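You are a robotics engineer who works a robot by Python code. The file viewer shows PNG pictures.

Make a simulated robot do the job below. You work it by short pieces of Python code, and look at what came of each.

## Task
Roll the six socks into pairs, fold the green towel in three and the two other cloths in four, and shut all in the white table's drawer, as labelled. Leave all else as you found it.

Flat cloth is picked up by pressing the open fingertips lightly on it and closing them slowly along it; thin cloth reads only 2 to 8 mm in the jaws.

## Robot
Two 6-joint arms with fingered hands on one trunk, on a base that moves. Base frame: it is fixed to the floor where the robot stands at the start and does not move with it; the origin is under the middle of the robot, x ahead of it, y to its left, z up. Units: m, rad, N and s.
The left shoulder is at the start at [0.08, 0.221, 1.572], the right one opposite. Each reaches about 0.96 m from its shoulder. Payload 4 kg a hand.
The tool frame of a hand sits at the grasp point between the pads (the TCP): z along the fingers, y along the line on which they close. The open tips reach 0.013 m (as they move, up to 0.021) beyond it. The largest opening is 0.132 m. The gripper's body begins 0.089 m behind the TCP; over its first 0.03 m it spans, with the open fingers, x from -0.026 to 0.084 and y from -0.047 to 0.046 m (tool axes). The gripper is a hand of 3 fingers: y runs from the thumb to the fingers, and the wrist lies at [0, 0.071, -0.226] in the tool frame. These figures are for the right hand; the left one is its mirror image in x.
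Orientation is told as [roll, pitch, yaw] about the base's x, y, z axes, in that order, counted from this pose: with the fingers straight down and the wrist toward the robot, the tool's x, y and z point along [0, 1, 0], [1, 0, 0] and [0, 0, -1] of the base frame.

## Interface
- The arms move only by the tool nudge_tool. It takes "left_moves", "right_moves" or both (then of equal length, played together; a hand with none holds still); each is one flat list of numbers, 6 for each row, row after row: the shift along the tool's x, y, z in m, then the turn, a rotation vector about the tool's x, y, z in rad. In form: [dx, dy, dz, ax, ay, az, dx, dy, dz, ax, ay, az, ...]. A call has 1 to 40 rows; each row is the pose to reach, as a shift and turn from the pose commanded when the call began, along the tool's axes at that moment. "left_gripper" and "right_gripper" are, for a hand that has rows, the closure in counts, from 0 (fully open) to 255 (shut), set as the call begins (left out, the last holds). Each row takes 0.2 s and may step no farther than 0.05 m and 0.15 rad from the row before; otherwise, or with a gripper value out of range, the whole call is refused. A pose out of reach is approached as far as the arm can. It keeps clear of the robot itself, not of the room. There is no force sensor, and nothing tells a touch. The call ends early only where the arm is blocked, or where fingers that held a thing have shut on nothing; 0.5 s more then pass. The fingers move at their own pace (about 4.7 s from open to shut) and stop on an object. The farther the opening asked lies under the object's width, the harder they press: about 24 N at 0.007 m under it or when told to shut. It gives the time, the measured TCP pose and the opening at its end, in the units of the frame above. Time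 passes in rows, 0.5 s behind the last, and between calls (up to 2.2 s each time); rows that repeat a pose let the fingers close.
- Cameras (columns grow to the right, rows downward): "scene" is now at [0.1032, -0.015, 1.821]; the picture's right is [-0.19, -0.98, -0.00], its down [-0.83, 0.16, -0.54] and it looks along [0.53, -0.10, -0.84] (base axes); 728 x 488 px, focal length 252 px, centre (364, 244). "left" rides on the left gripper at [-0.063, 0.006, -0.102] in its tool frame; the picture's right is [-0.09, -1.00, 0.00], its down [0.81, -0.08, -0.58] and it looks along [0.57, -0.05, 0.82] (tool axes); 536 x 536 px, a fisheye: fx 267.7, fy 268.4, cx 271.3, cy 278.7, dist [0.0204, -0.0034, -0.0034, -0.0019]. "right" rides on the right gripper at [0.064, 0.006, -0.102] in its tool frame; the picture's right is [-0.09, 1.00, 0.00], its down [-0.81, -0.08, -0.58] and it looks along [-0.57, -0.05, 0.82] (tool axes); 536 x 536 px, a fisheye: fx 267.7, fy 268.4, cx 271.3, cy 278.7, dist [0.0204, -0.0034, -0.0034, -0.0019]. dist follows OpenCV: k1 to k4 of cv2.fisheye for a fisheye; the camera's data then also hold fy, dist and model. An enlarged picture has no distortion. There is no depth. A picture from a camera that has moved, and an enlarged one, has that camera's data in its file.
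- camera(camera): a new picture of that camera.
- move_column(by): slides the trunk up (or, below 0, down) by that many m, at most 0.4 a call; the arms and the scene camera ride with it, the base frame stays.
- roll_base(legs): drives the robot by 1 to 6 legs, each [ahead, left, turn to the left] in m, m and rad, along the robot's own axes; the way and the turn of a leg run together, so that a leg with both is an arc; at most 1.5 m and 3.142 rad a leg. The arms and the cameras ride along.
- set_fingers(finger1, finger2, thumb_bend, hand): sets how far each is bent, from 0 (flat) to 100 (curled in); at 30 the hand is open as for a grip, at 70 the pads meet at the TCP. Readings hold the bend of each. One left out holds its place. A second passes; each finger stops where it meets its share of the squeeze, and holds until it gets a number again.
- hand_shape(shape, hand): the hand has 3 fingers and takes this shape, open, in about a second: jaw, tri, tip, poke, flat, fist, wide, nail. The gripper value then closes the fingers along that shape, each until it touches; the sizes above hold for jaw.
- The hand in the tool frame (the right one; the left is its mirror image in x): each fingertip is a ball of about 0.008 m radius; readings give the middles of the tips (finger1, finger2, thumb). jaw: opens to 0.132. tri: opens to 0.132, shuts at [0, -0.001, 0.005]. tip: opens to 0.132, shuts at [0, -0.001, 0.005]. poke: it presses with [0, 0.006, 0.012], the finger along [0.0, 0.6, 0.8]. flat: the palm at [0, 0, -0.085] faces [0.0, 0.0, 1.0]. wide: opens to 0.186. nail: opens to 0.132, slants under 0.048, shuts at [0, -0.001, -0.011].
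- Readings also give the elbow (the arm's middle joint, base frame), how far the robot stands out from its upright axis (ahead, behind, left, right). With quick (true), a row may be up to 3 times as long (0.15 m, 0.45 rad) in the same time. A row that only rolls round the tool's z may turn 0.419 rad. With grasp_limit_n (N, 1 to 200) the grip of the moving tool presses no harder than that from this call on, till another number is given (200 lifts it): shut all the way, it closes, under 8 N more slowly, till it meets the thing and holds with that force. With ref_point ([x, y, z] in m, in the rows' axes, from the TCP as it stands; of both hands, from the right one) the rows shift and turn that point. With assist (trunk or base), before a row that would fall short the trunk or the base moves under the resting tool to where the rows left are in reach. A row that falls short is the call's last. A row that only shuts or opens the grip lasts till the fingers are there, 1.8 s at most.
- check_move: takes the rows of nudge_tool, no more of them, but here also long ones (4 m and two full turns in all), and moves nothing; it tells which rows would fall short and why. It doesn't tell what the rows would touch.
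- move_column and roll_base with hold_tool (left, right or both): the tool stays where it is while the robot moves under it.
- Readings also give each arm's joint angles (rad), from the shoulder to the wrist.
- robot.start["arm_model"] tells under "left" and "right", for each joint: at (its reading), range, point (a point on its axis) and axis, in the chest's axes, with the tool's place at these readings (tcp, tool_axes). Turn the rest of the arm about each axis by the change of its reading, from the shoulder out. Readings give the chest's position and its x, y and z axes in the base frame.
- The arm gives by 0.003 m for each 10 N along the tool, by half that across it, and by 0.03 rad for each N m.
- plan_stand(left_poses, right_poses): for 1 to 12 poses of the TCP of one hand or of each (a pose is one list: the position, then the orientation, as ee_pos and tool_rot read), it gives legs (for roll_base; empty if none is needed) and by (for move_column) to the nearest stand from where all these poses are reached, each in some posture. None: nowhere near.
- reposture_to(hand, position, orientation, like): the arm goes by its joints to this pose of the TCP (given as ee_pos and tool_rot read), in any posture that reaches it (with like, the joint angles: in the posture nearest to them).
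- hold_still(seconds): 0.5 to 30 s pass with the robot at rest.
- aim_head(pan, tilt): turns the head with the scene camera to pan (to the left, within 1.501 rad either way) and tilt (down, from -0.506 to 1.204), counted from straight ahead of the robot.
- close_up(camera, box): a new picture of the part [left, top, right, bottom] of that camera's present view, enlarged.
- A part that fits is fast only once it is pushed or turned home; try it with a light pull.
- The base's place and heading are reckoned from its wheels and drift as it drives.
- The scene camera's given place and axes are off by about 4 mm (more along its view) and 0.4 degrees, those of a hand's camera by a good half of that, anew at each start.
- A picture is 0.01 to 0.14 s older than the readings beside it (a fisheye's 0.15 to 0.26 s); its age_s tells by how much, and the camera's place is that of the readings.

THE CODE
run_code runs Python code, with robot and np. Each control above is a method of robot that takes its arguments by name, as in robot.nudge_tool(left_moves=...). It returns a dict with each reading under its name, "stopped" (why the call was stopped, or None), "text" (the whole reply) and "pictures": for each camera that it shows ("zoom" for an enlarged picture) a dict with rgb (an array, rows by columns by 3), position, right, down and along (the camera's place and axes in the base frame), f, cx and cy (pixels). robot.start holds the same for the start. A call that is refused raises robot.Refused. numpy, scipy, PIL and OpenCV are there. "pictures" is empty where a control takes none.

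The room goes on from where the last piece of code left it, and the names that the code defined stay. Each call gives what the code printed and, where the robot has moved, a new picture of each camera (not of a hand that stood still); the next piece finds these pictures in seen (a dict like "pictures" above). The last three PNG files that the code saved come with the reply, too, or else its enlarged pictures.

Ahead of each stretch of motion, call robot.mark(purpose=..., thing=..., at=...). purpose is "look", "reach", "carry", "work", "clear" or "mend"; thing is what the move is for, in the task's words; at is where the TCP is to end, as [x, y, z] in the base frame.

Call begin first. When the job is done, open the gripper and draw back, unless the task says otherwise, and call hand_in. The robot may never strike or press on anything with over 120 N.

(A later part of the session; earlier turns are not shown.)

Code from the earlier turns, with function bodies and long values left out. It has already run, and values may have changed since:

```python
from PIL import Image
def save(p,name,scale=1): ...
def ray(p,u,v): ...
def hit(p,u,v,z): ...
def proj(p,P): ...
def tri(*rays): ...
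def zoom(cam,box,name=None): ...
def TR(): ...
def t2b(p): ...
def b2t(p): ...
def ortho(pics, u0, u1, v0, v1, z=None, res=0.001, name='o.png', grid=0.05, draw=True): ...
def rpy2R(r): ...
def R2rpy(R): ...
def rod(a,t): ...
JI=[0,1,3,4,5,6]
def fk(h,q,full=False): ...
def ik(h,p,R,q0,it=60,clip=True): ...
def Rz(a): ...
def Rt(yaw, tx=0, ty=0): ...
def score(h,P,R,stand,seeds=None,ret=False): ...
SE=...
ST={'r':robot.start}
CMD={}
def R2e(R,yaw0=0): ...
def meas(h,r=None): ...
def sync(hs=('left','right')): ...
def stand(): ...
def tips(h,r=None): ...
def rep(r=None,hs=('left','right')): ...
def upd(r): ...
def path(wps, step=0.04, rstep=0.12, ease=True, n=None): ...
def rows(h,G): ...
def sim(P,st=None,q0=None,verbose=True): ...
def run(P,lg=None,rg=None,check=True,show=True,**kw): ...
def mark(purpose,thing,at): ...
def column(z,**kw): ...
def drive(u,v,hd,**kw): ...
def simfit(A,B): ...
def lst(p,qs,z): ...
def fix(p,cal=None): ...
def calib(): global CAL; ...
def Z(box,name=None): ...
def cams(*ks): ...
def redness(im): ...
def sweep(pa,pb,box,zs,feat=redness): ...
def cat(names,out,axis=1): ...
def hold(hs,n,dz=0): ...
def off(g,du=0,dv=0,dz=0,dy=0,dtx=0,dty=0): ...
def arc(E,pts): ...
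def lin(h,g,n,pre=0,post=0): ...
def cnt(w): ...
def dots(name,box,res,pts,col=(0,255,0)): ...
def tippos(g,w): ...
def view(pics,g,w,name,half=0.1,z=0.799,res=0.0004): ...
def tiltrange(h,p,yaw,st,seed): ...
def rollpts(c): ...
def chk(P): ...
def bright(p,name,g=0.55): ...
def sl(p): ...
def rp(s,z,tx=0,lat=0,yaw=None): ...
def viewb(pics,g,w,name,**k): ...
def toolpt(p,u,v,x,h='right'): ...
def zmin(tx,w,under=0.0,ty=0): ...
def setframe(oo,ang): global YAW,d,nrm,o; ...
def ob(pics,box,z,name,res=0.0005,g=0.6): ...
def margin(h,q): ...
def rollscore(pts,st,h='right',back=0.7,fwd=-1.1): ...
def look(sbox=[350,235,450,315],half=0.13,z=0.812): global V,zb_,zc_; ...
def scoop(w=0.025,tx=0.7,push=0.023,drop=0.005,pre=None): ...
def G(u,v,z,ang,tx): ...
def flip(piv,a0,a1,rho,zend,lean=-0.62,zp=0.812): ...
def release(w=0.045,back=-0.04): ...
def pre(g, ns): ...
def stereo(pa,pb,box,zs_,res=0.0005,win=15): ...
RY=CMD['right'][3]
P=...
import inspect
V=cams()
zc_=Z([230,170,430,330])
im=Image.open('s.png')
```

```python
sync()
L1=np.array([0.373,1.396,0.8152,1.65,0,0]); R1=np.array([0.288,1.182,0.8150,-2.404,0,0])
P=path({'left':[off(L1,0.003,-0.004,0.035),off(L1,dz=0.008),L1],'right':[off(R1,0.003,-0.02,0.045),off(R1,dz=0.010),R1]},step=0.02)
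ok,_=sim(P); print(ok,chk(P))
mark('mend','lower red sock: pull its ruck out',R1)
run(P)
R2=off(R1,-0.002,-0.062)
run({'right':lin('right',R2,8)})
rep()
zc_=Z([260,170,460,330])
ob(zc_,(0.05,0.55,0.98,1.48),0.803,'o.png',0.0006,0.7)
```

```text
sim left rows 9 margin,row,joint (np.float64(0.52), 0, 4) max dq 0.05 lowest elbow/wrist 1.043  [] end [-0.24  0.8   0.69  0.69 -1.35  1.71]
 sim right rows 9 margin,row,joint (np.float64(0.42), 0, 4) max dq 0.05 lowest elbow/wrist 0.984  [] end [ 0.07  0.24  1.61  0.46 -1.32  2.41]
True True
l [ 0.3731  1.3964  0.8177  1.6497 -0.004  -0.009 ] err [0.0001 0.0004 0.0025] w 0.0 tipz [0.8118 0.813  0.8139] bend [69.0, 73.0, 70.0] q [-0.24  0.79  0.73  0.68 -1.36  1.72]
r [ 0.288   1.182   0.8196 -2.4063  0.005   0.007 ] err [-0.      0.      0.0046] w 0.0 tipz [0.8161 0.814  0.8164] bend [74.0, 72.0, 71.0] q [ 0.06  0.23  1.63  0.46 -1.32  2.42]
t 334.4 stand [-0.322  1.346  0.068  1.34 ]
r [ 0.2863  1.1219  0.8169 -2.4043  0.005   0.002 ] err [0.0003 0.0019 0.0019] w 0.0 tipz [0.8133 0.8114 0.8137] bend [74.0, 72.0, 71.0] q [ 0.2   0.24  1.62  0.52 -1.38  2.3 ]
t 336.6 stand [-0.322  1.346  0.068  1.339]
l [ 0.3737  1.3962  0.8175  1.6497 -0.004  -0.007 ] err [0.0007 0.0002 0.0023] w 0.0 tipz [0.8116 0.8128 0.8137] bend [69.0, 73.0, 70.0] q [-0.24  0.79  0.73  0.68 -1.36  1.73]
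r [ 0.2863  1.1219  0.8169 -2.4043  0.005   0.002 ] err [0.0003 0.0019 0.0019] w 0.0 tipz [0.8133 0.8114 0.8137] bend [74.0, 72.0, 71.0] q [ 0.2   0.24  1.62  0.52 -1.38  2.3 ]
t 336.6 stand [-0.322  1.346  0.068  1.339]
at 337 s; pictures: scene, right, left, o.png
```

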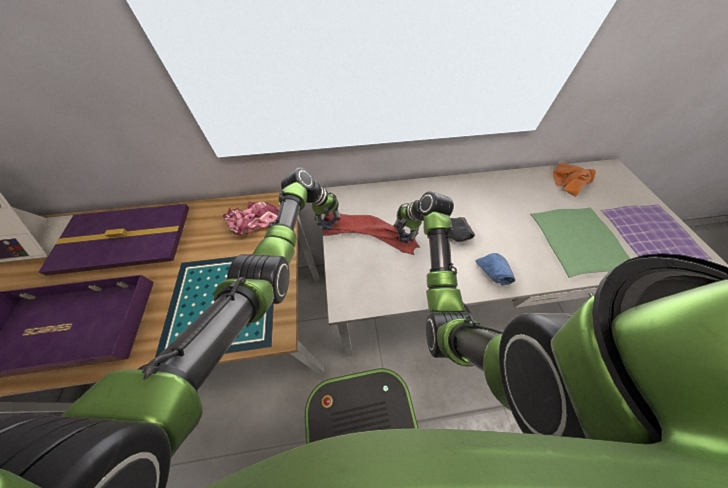

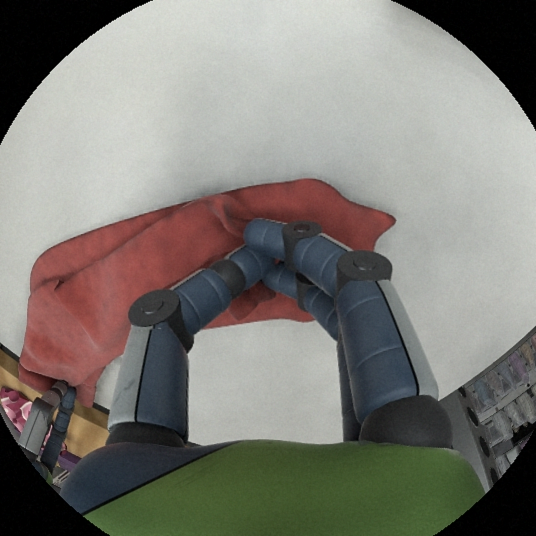

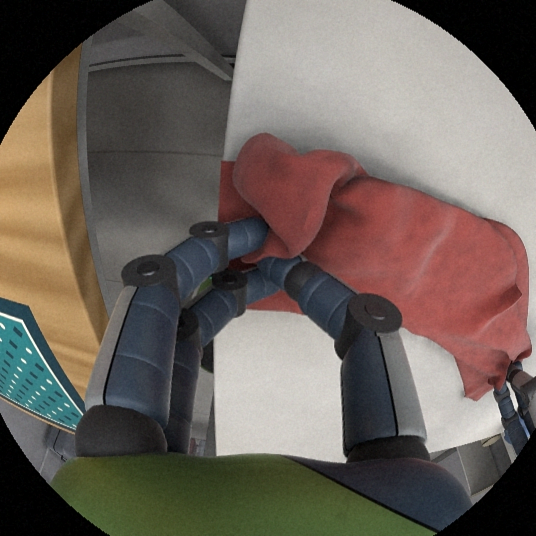

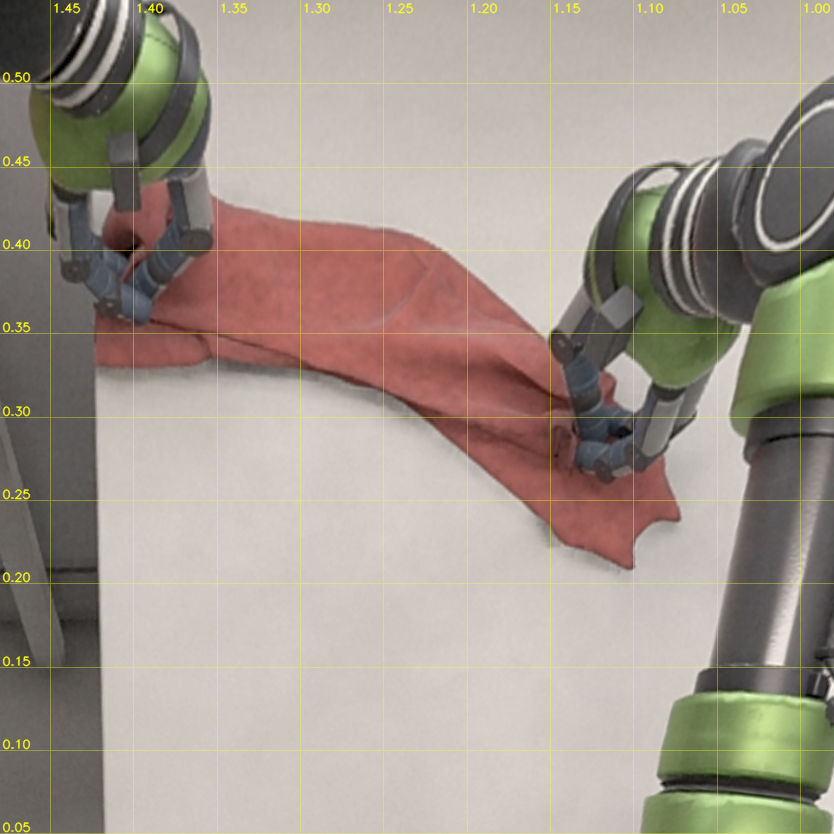

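```python
a=zoom('scene',[315,200,385,250]); bright(a,'a.png',0.7)
b=zoom('left',[200,120,460,380]); bright(b,'b.png',0.7)
b=zoom('right',[0,170,270,440]); bright(b,'c.png',0.7)
```

```text
at 337 s; pictures: a.png, b.png, c.png
```

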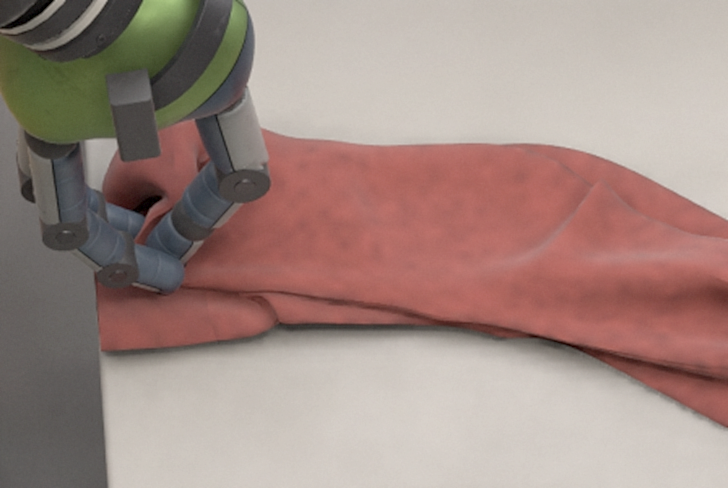

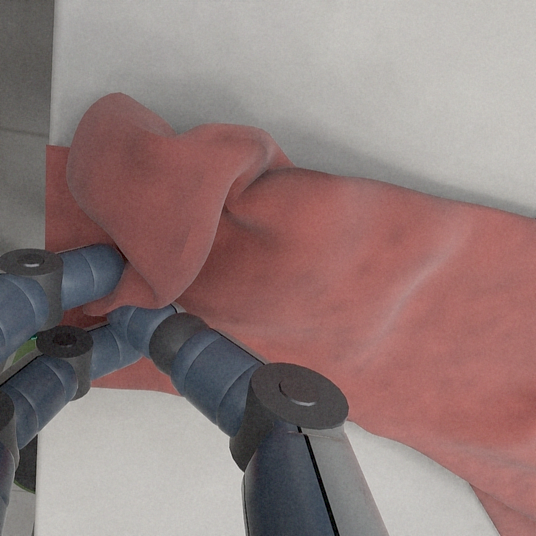

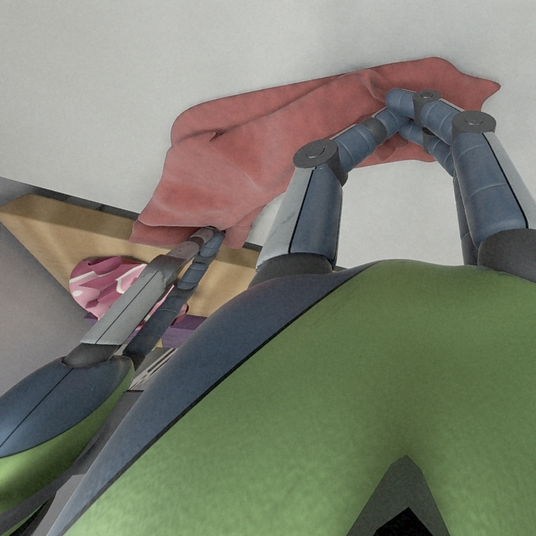

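```python
L1=CMD['left'].copy(); R2=CMD['right'].copy()
R3=off(R2,0.0,-0.012); dl=(-0.092,-0.060)
run({'right':lin('right',R3,2)},show=False)
L4=off(L1,*dl); R4=off(R3,*dl)
P=path({'left':[L4],'right':[R4]},step=0.014); ok,_=sim(P); print(ok,chk(P))
mark('mend','red socks: slide away from the edge',R4)
run(P)
zc_=Z([260,170,460,330])
ob(zc_,(0.0,0.5,0.93,1.45),0.803,'o.png',0.0006,0.7)
```

```text
sim left rows 9 margin,row,joint (np.float64(0.57), 8, 4) max dq 0.09 lowest elbow/wrist 1.031  [] end [-0.37  0.51  1.2   0.64 -1.44  1.96]
 sim right rows 9 margin,row,joint (np.float64(0.48), 8, 4) max dq 0.04 lowest elbow/wrist 0.968  [] end [ 0.41  0.05  1.84  0.61 -1.53  2.15]
True True
l [ 0.282   1.3363  0.8173  1.6497 -0.004  -0.009 ] err [0.001  0.0003 0.0021] w 0.0 tipz [0.8114 0.8135 0.8135] bend [69.0, 73.0, 70.0] q [-0.37  0.5   1.23  0.64 -1.44  1.96]
r [ 0.1957  1.0486  0.8167 -2.4043  0.007   0.003 ] err [0.0017 0.0006 0.0017] w 0.0 tipz [0.8132 0.8111 0.8135] bend [74.0, 72.0, 71.0] q [ 0.41  0.05  1.86  0.61 -1.53  2.15]
t 339.9 stand [-0.322  1.346  0.068  1.339]
at 340 s; pictures: scene, right, left, o.png
```

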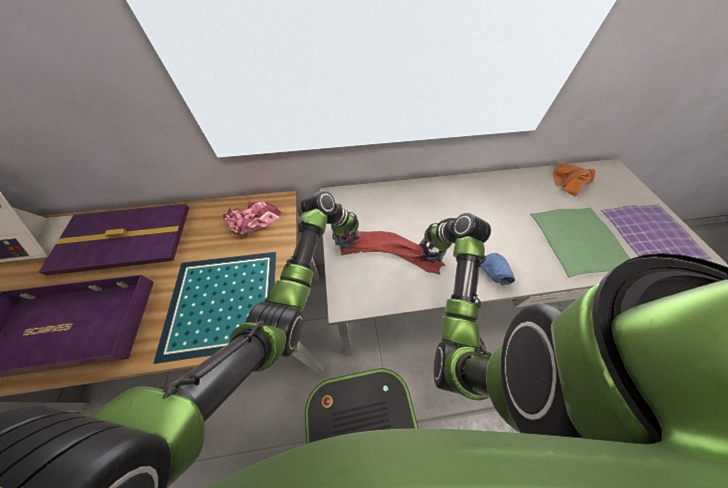

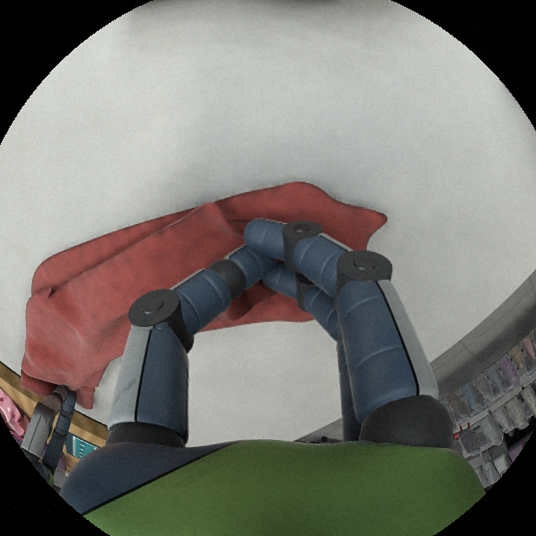

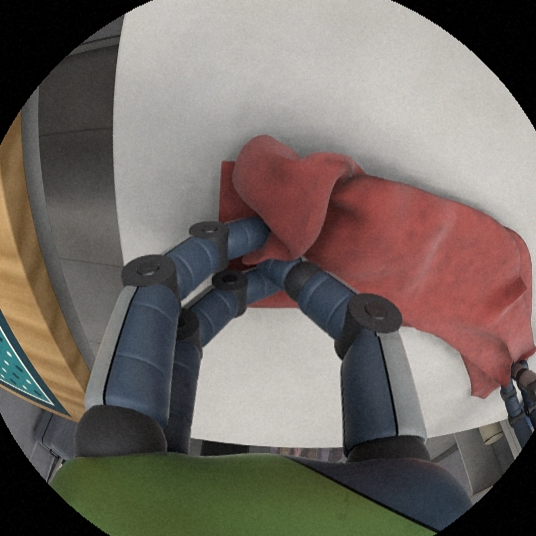

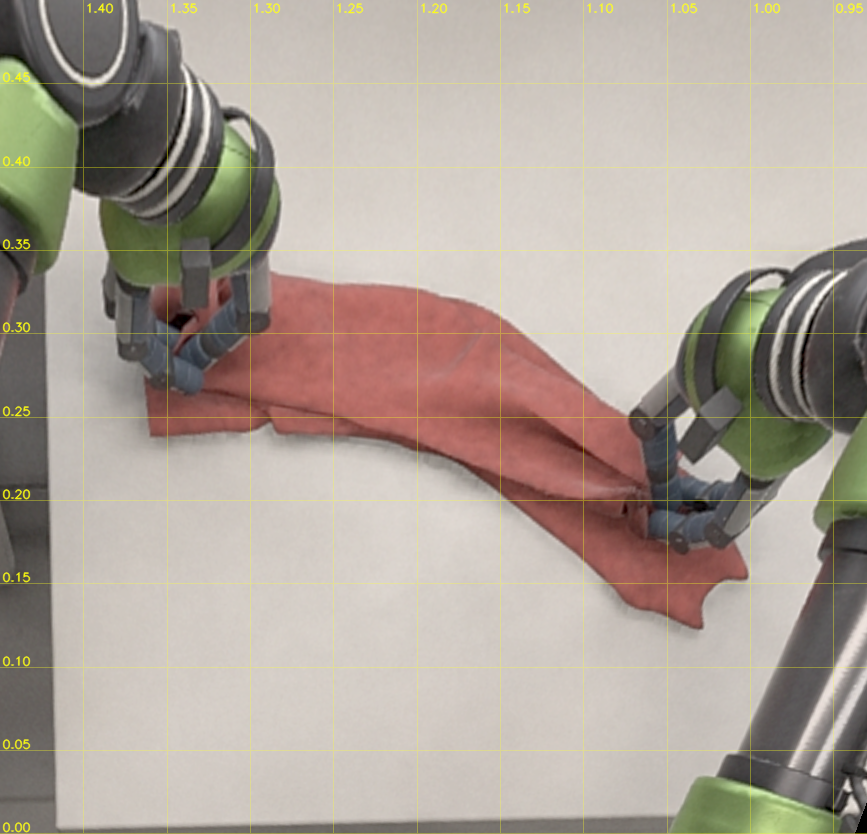

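```python
L4=CMD['left'].copy(); R4=CMD['right'].copy()
LE=np.array([0.258,1.322,0.8215,1.65,0,0]); RE=np.array([0.176,1.036,0.8215,-2.404,0,0])
print(np.linalg.norm(LE[:2]-RE[:2]))
n=np.array([0.96,-0.27])
pts=[(0.045,0.878),(0.022,0.852),(0.006,0.832),(0,0.8215)]
P=path({'left':[off(L4,0.008,-0.003,0.035)]+arc(LE,pts),'right':[off(R4,0.008,-0.002,0.035)]+arc(RE,pts)},step=0.014); ok,_=sim(P); print(ok,chk(P))
mark('carry','top red sock onto the lower',RE)
run(P)
zc_=Z([260,170,460,330])
ob(zc_,(0.0,0.5,0.93,1.45),0.803,'o.png',0.0006,0.7)
```

```text
0.2975231083462258
 sim left rows 12 margin,row,joint (np.float64(0.49), 4, 4) max dq 0.03 lowest elbow/wrist 1.020  [] end [-0.41  0.46  1.3   0.63 -1.46  2.02]
 sim right rows 12 margin,row,joint (np.float64(0.33), 5, 4) max dq 0.03 lowest elbow/wrist 0.966  [] end [ 0.46  0.03  1.89  0.62 -1.58  2.13]
True True
l [ 0.258   1.322   0.8211  1.6507 -0.005  -0.005 ] err [-0.      0.     -0.0004] w 0.0 tipz [0.8152 0.817  0.8173] bend [69.0, 73.0, 70.0] q [-0.41  0.44  1.33  0.62 -1.46  2.02]
r [ 0.1765  1.0358  0.8214 -2.4043  0.002   0.002 ] err [ 0.0005 -0.0002 -0.0001] w 0.0 tipz [0.8178 0.8159 0.8182] bend [74.0, 72.0, 71.0] q [ 0.46  0.02  1.91  0.62 -1.58  2.13]
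t 342.9 stand [-0.322  1.346  0.068  1.339]
at 343 s; pictures: scene, right, left, o.png
```

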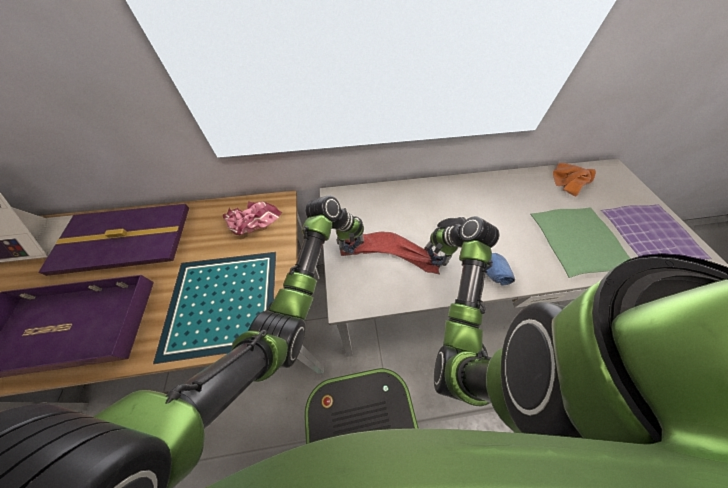

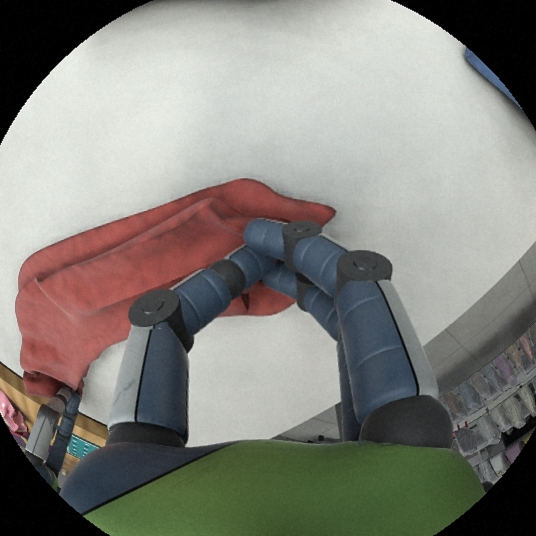

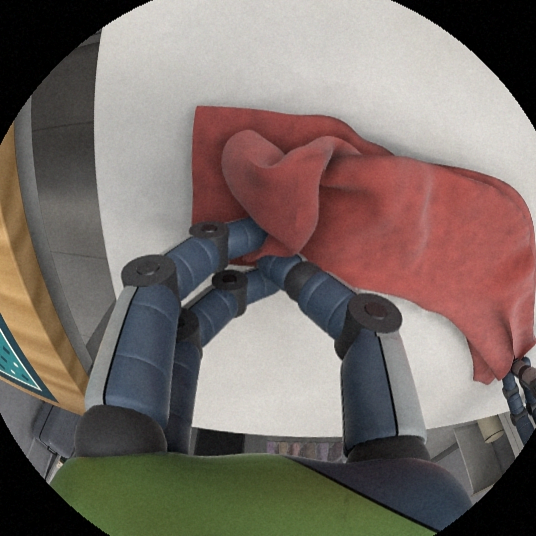

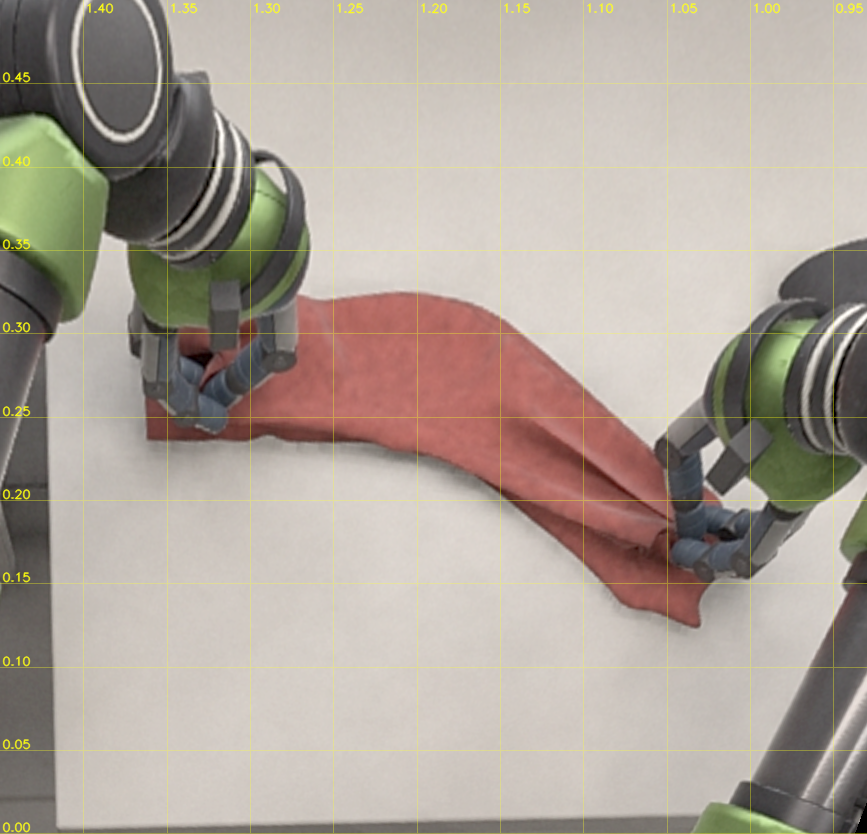

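```python
mark('clear','red socks',off(CMD['right'],dz=0.04))
run(hold(['left','right'],1),lg=cnt(0.03),rg=cnt(0.027),show=False)
P=path({'left':[off(CMD['left'],0.004,0.012,0.004),off(CMD['left'],0.012,0.022,0.022),off(CMD['left'],0.02,0.0,0.05)],'right':[off(CMD['right'],-0.004,-0.004,0.003),off(CMD['right'],-0.009,-0.008,0.02),off(CMD['right'],-0.01,-0.009,0.04)]},step=0.012); ok,_=sim(P); print(ok,chk(P))
run(P)
zc_=Z([280,180,470,320]); V=cams()
ob(zc_,(0.05,0.45,0.95,1.42),0.803,'o.png',0.0006,0.7)
ob(V['right'],(0.07,0.3,0.95,1.18),0.803,'r.png',0.0004,0.7)
ob(V['left'],(0.18,0.41,1.19,1.42),0.803,'l.png',0.0004,0.7)
```

```text
sim left rows 8 margin,row,joint (np.float64(0.46), 5, 4) max dq 0.02 lowest elbow/wrist 1.020  [] end [-0.4   0.53  1.33  0.63 -1.55  2.07]
 sim right rows 8 margin,row,joint (np.float64(0.32), 7, 4) max dq 0.02 lowest elbow/wrist 0.966  [] end [ 0.49  0.04  2.    0.64 -1.69  2.17]
True True
l [ 0.2776  1.3221  0.8703  1.6507 -0.005  -0.005 ] err [-0.0004  0.0001 -0.0012] w 0.03 tipz [0.8657 0.8654 0.8658] bend [61.0, 61.0, 61.0] q [-0.4   0.52  1.35  0.62 -1.55  2.07]
r [ 0.1665  1.0265  0.8609 -2.4063  0.002   0.002 ] err [ 0.0005 -0.0005 -0.0006] w 0.0274 tipz [0.8557 0.8562 0.8556] bend [62.0, 62.0, 62.0] q [ 0.49  0.04  2.01  0.64 -1.69  2.17]
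t 346.1 stand [-0.322  1.346  0.068  1.339]
at 346 s; pictures: scene, right, left, o.png, r.png, l.png
```

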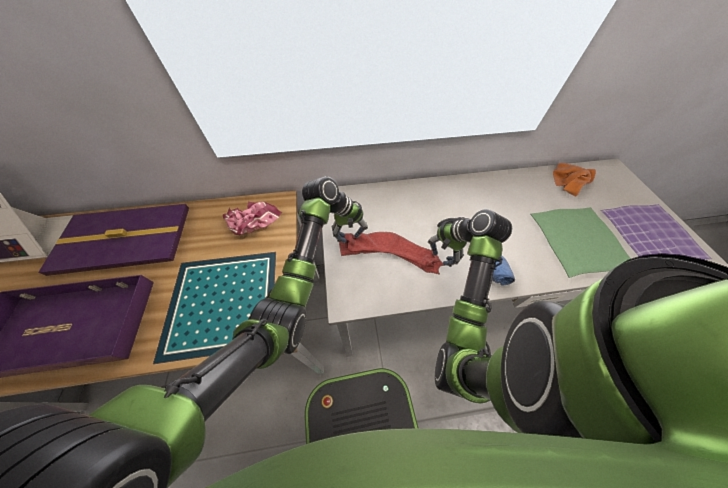

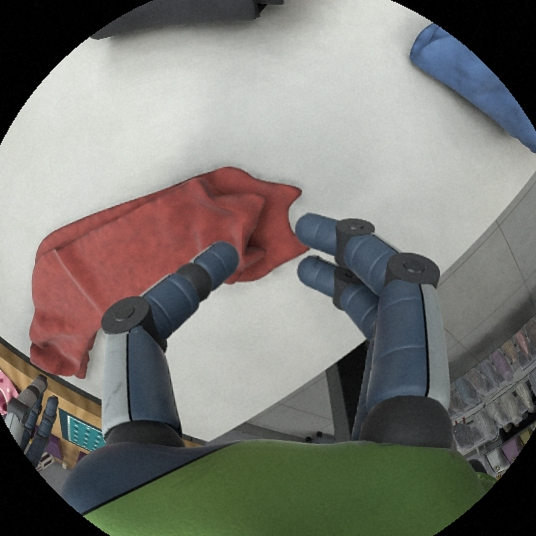

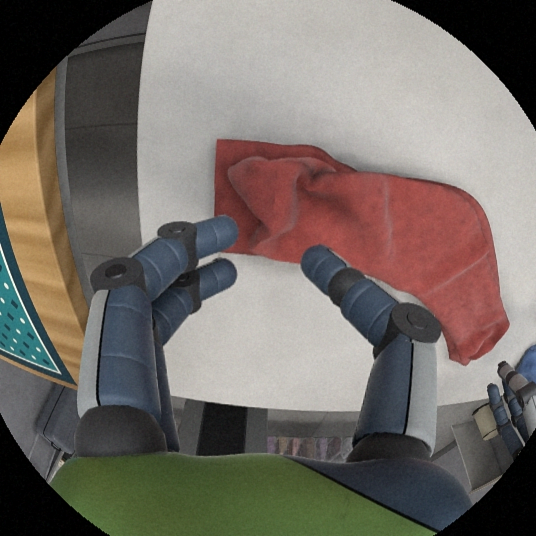

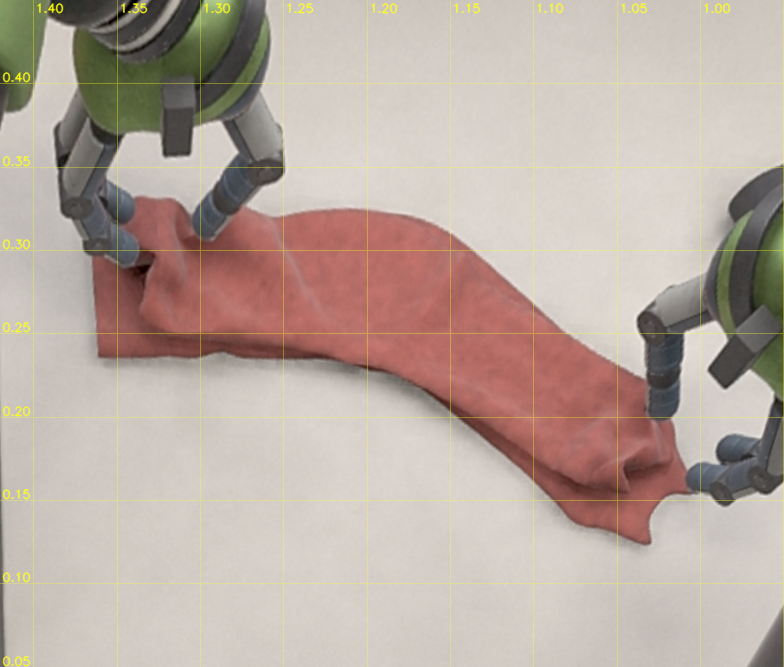

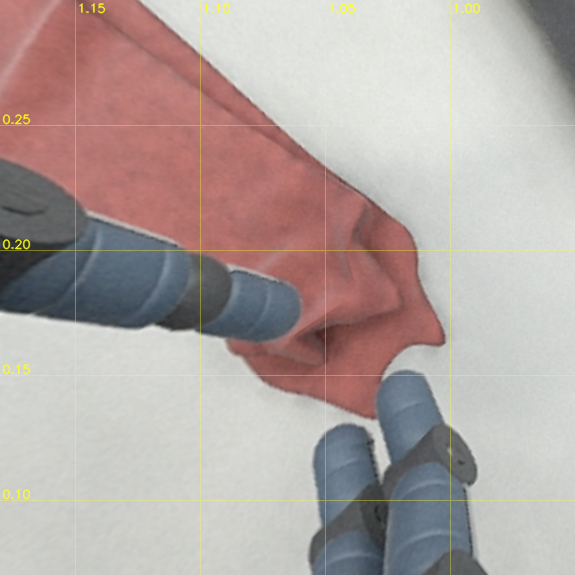

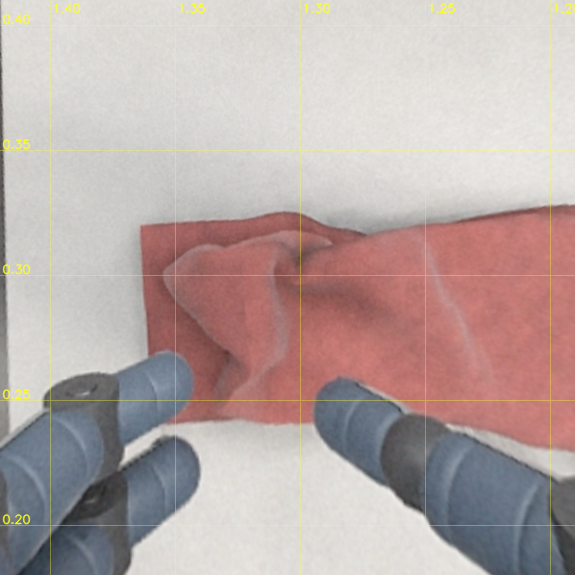

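```python
st=stand()
poses=[(0.174,1.038,0.8157,0.76,0.04),(0.24,1.10,0.84,0.76,-0.7),(0.17,1.035,0.825,0.76,0.65),(0.20,1.06,0.825,0.76,0.65),(0.27,1.15,0.84,1.1,-0.62),(0.25,1.14,0.825,1.1,0.65),(0.28,1.27,0.845,1.6,-0.62),(0.275,1.22,0.825,1.6,0.65),(0.28,1.33,0.845,1.65,-0.62)]
for cz in (1.339,1.37,1.395,1.42):
    print(cz,[round(score('right',p[:3],Rt(p[3]-np.pi,p[4],0),[st[0],st[1],st[2],cz],[SE['out']]),2) for p in poses])
print(SE)
```

```text
1.339 [np.float64(0.44), np.float64(0.21), np.float64(0.34), np.float64(0.36), np.float64(0.24), np.float64(0.49), np.float64(0.23), np.float64(0.22), np.float64(0.27)]
1.37 [np.float64(0.42), np.float64(0.29), np.float64(0.34), np.float64(0.36), np.float64(0.33), np.float64(0.51), np.float64(0.31), np.float64(0.24), np.float64(0.36)]
1.395 [np.float64(0.42), np.float64(0.37), np.float64(0.35), np.float64(0.37), np.float64(0.4), np.float64(0.53), np.float64(0.39), np.float64(0.27), np.float64(0.44)]
1.42 [np.float64(0.42), np.float64(0.44), np.float64(0.36), np.float64(0.39), np.float64(0.47), np.float64(0.55), np.float64(0.46), np.float64(0.3), np.float64(0.52)]
{'out': array([ 0. ,  0.3,  1.4,  0.6, -1.4,  2. ]), 'in': array([-0.2,  0.3,  1.4, -0.6, -1.4, -2. ]), 'fw': array([ 0. ,  0.5,  1. ,  0. , -1.9,  0. ])}
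at 346 s; pictures: none, as the robot has not moved
```

```python
setframe((0.157,1.022),0.76)
g=rp(0.0235,0.8157,0.04)
viewb(V['right'],g,0.027,'v.png')
LP=np.array([0.16,1.60,0.99,1.65,0,0])
PR=path({'right':[rp(0.021,0.835,0.03),rp(0.0235,0.8195,0.04),g]},step=0.01,n=8)
PL=path({'left':[off(CMD['left'],-0.01,0.08,0.07),LP]},n=12)
P={'left':PL['left'],'right':np.vstack([PR['right'],np.tile(g,(4,1))])}
P={'left':PL['left'],'right':path({'right':[rp(0.021,0.835,0.03),rp(0.0235,0.8195,0.04),g]},step=0.01,n=12)['right']}
ok,_=sim(P); print(ok,chk(P))
mark('reach','red socks: toes',g)
run(P)
run(hold(['right'],1),rg=255)
run(path({'right':[rp(0.026,0.832,0.0),rp(0.036,0.852,-0.08)]},step=0.012))
look([380,220,480,300])
```

```text
sim left rows 12 margin,row,joint (np.float64(0.0), 7, 4) max dq 0.08 lowest elbow/wrist 0.999 BAD [(7, np.float64(0.019)), (8, np.float64(0.04)), (9, np.float64(0.061)), (10, np.float64(0.081))] end [ 0.17  0.34  2.04  0.95 -2.01  2.08]
 sim right rows 12 margin,row,joint (np.float64(0.32), 0, 4) max dq 0.02 lowest elbow/wrist 0.965  [] end [ 0.48  0.01  1.89  0.67 -1.56  2.08]
left hand would fall short: row 8, 9, 10, 11, 12 (row 8: joint 5 at its end (1 is at the shoulder); short by 0.023 m and 0.0 rad; the last pose is in reach with the trunk moved by 0.15 m; with assist the robot looks for a place from which the rows are in reach)
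left fingertips at the last pose, as now bent (base frame): [[1.175, 0.81, 0.985], [1.151, 0.814, 0.985], [1.155, 0.766, 0.986]]
right fingertips at the last pose, as now bent (base frame): [[1.018, 0.22, 0.81], [1.007, 0.241, 0.81], [1.0
False False
 sim left rows 12 margin,row,joint (np.float64(0.0), 7, 4) max dq 0.08 lowest elbow/wrist 0.999 BAD [(7, np.float64(0.019)), (8, np.float64(0.04)), (9, np.float64(0.061)), (10, np.float64(0.081))] end [ 0.17  0.34  2.04  0.95 -2.01  2.08]
 sim right rows 12 margin,row,joint (np.float64(0.32), 0, 4) max dq 0.02 lowest elbow/wrist 0.965  [] end [ 0.48  0.01  1.89  0.67 -1.56  2.08]
Traceback (most recent call last):
  File "code110", line 11, in <module>
    run(P)
    ~~~^^^
  File "code14", line 62, in run
    if not ok: sim(P); raise RuntimeError('path not reachable')
                       ^^^^^^^^^^^^^^^^^^^^^^^^^^^^^^^^^^^^^^^^
RuntimeError: path not reachable
at 346 s; pictures: scene, v.png
```

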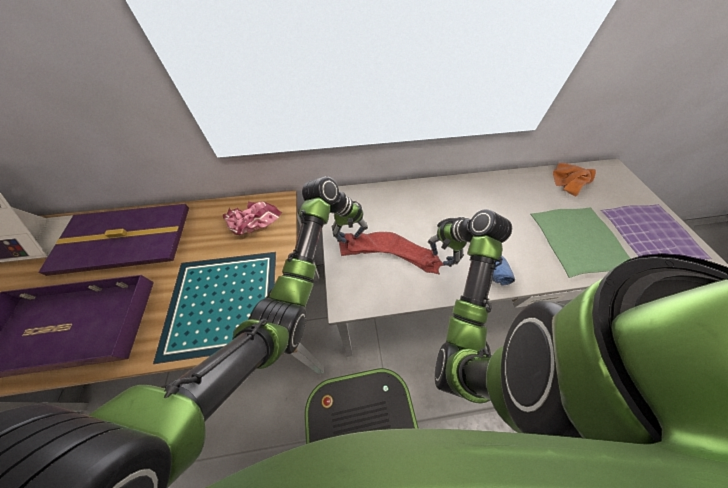

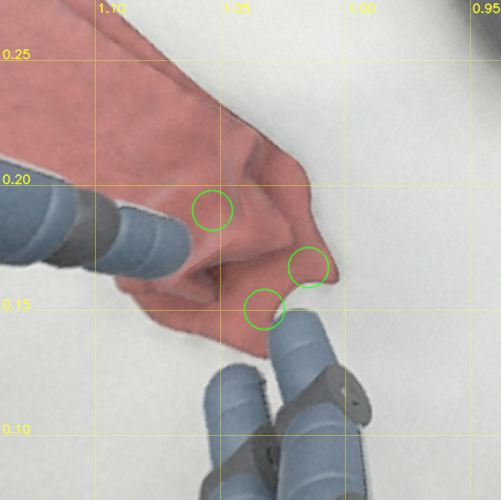

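```python
setframe((0.157,1.022),0.76)
g=rp(0.025,0.8157,0.04,lat=-0.0015)
st=stand()
for ty in(-0.4,0,0.4): print(ty,score('left',(0.2,1.60,0.93),Rt(1.65,0,ty),st,[np.array(ST['r']['left_joint angles'])[JI]]))
ty=max((-0.4,0.4),key=lambda t:score('left',(0.2,1.60,0.93),Rt(1.65,0,t),st,[np.array(ST['r']['left_joint angles'])[JI]]))
LP=np.array([0.2,1.60,0.93,1.65,0,ty])
P={'left':path({'left':[off(CMD['left'],-0.01,0.08,0.04,dty=ty*0.4),LP]},n=10)['left'],'right':path({'right':[rp(0.022,0.835,0.03),off(g,dz=0.004),g]},step=0.01,n=10)['right']}
ok,_=sim(P); print(ok,chk(P))
mark('reach','red socks: toes',g)
run(P)
run(hold(['right'],1),rg=255)
mark('work','roll the red socks',rp(0.11,0.835))
run(path({'right':[rp(0.027,0.832,0.0),rp(0.038,0.852,-0.08)]},step=0.012))
look([380,220,480,300])
```

```text
-0.4 0.1789956636215908
0 -0.15448437533596038
0.4 -0.4480568448503091
 sim left rows 10 margin,row,joint (np.float64(0.18), 9, 4) max dq 0.13 lowest elbow/wrist 0.970  [] end [ 0.17  0.1   2.09  0.78 -1.83  1.62]
 sim right rows 10 margin,row,joint (np.float64(0.33), 0, 4) max dq 0.02 lowest elbow/wrist 0.965  [] end [ 0.47  0.01  1.89  0.67 -1.56  2.08]
True True
l [ 0.1994  1.6004  0.9301  1.6467 -0.002  -0.401 ] err [-0.0006  0.0004  0.0001] w 0.03 tipz [0.9303 0.9208 0.9259] bend [61.0, 61.0, 61.0] q [ 0.18  0.1   2.1   0.78 -1.83  1.61]
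r [ 0.1744  1.0401  0.8169 -2.3793  0.038  -0.002 ] err [ 0.0003 -0.0002  0.0012] w 0.0274 tipz [0.8109 0.8115 0.8133] bend [62.0, 62.0, 62.0] q [ 0.48  0.    1.9   0.67 -1.56  2.09]
t 349.0 stand [-0.322  1.346  0.068  1.339]
r [ 0.1748  1.0406  0.8173 -2.3793  0.04   -0.    ] err [0.0007 0.0003 0.0016] w 0.0 tipz [0.8125 0.8109 0.8138] bend [71.0, 71.0, 70.0] q [ 0.47  0.    1.9   0.67 -1.56  2.09]
t 351.2 stand [-0.322  1.346  0.068  1.339]
r [ 0.1851  1.0482  0.8521 -2.3793 -0.079  -0.002 ] err [ 0.0006 -0.      0.0001] w 0.0 tipz [0.8478 0.8463 0.8477] bend [71.0, 71.0, 70.0] q [ 0.38  0.08  1.94  0.54 -1.68  2.22]
t 352.6 stand [-0.322  1.346  0.068  1.339]
at 353 s; pictures: scene, right, left, b.png, c.png
```

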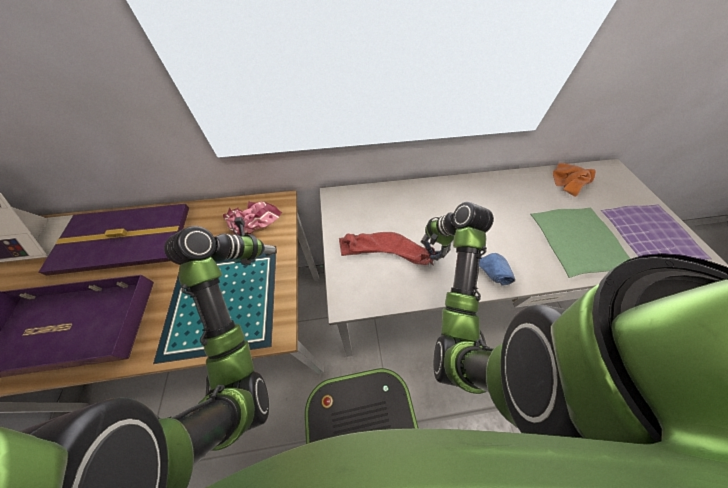

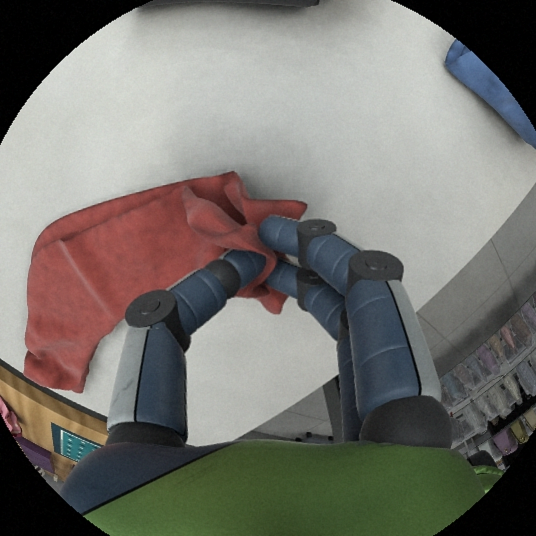

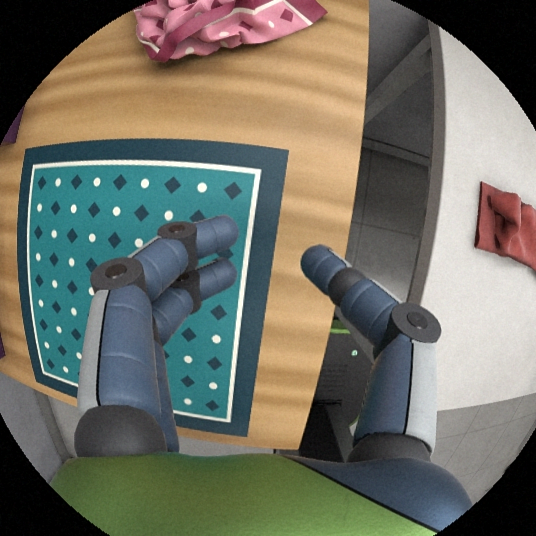

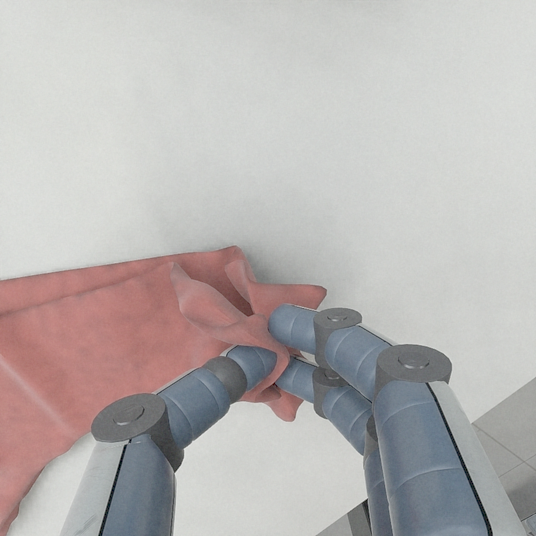

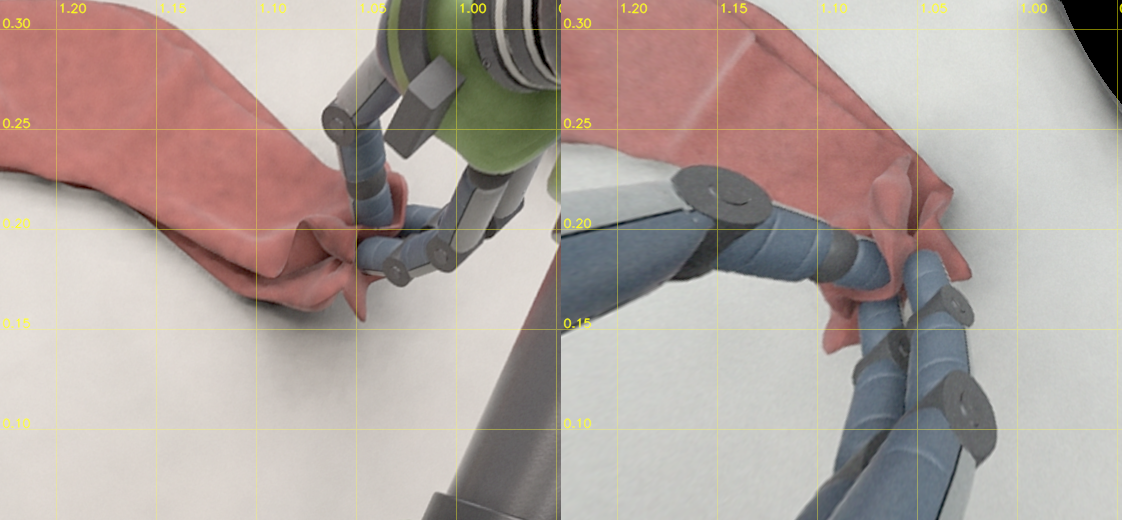

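```python
P=path({'right':[rp(0.06,0.864,-0.28),rp(0.088,0.853,-0.52),rp(0.104,0.834,-0.7)]},step=0.012,rstep=0.13); ok,_=sim(P); print(ok,chk(P))
run(P)
run(hold(['right'],1),rg=cnt(0.022),show=False)
P=path({'right':[rp(0.116,0.832,-0.52),rp(0.134,0.829,-0.32),rp(0.148,0.829,-0.2),rp(0.15,0.848,-0.15),rp(0.125,0.872,0.0),rp(0.07,0.876,0.15)]},step=0.011,rstep=0.1); ok,_=sim(P); print(ok,chk(P))
run(P,rg=cnt(0.04))
look([370,215,470,295])
```

```text
sim right rows 8 margin,row,joint (np.float64(0.19), 5, 4) max dq 0.11 lowest elbow/wrist 0.972  [] end [ 0.03  0.42  1.38 -0.   -1.8   2.42]
True True
r [ 0.2331  1.0924  0.8334 -2.3763 -0.698  -0.002 ] err [ 0.0007 -0.0012 -0.0006] w 0.0 tipz [0.8325 0.8315 0.8255] bend [71.0, 71.0, 71.0] q [ 0.03  0.41  1.4   0.   -1.8   2.42]
t 355.6 stand [-0.322  1.346  0.068  1.339]
 sim right rows 17 margin,row,joint (np.float64(0.23), 0, 4) max dq 0.07 lowest elbow/wrist 0.968  [] end [ 0.43  0.07  1.97  0.74 -1.58  2.21]
True True
r [ 0.2085  1.0689  0.8758 -2.3783  0.152  -0.005 ] err [ 0.0008 -0.0014 -0.0002] w 0.0412 tipz [0.8665 0.8661 0.8759] bend [58.0, 58.0, 57.0] q [ 0.43  0.07  1.97  0.75 -1.58  2.21]
t 361.3 stand [-0.322  1.346  0.068  1.339]
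at 361 s; pictures: scene, right, b.png, c.png
```

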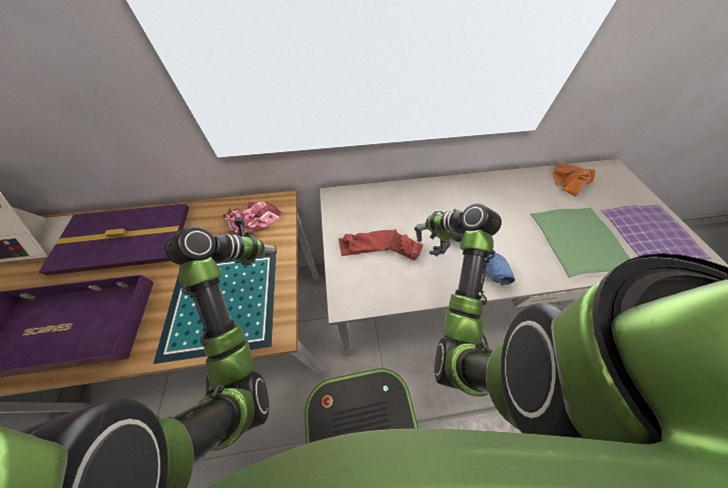

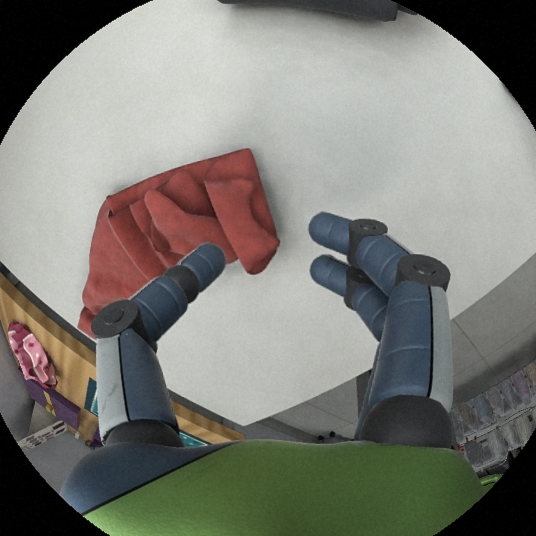

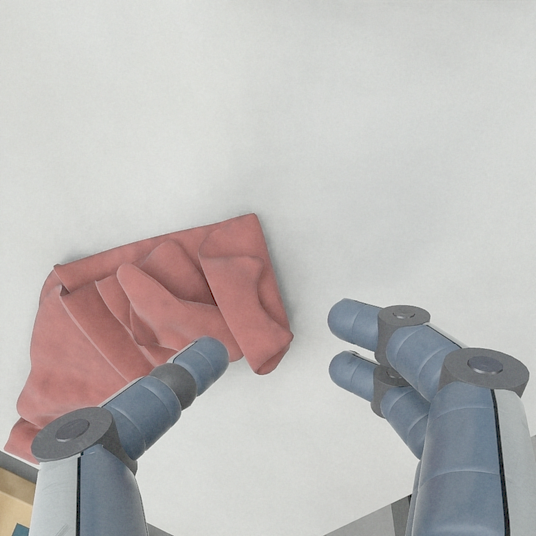

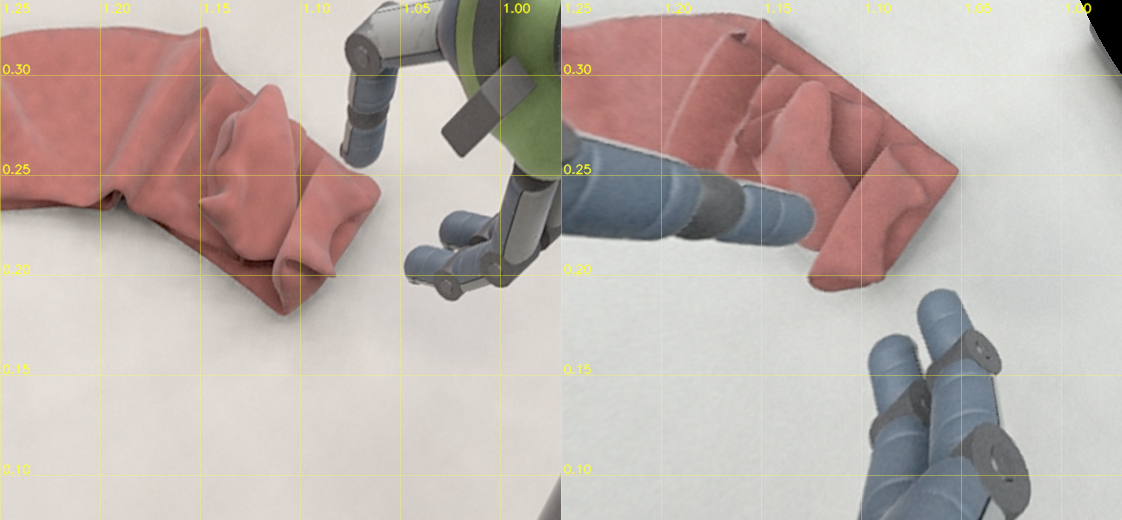

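```python
a=zoom('scene',[375,218,435,268]); bright(a,'a.png',0.7)
b=zoom('right',[120,125,290,295]); bright(b,'b.png',0.6)
b=zoom('left',[440,170,536,300]); bright(b,'c.png',0.6)
```

```text
at 361 s; pictures: a.png, b.png, c.png
```

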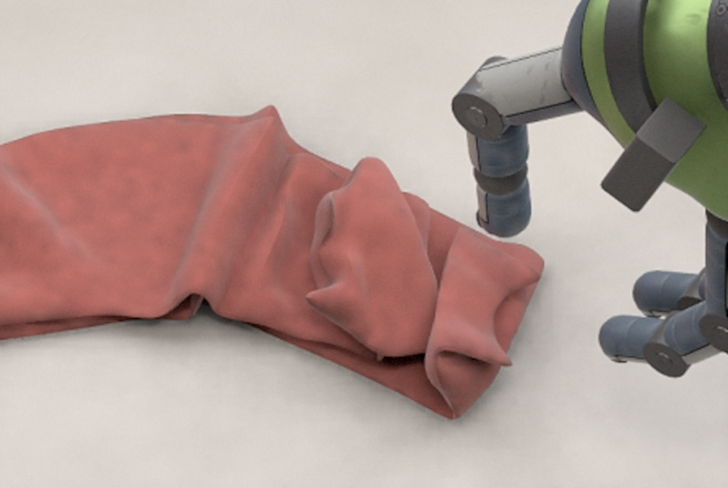

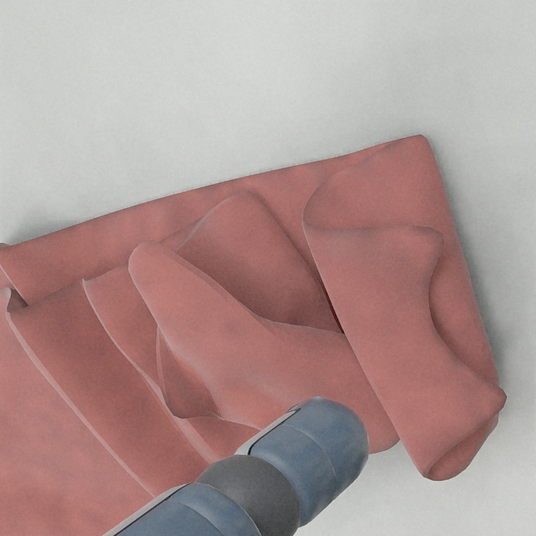

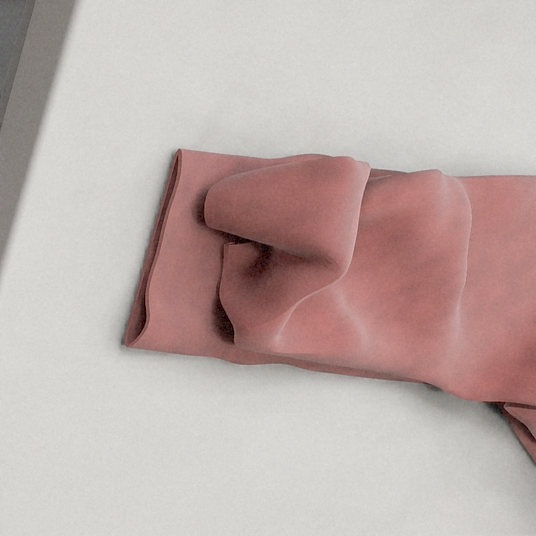

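```python
setframe((0.219,1.079),0.91)
mark('work','roll the red socks',rp(0.077,0.837))
scoop(0.03,0.65,0.024,0.007,pre=[rp(-0.022,0.868,0.35)])
look([370,215,470,295])
```

```text
sim right rows 10 margin,row,joint (np.float64(0.39), 1, 4) max dq 0.14 lowest elbow/wrist 0.965  [] end [ 0.58  0.03  1.65  1.33 -1.45  1.71]
r [ 0.2335  1.0964  0.8203 -2.2293  0.648  -0.003 ] err [-0.0003 -0.0016 -0.0004] w 0.0 tipz [0.8098 0.8106 0.821 ] bend [69.0, 69.0, 70.0] q [ 0.57  0.03  1.63  1.33 -1.44  1.7 ]
t 365.2 stand [-0.322  1.346  0.068  1.339]
at 366 s; pictures: scene, right, b.png, c.png
```

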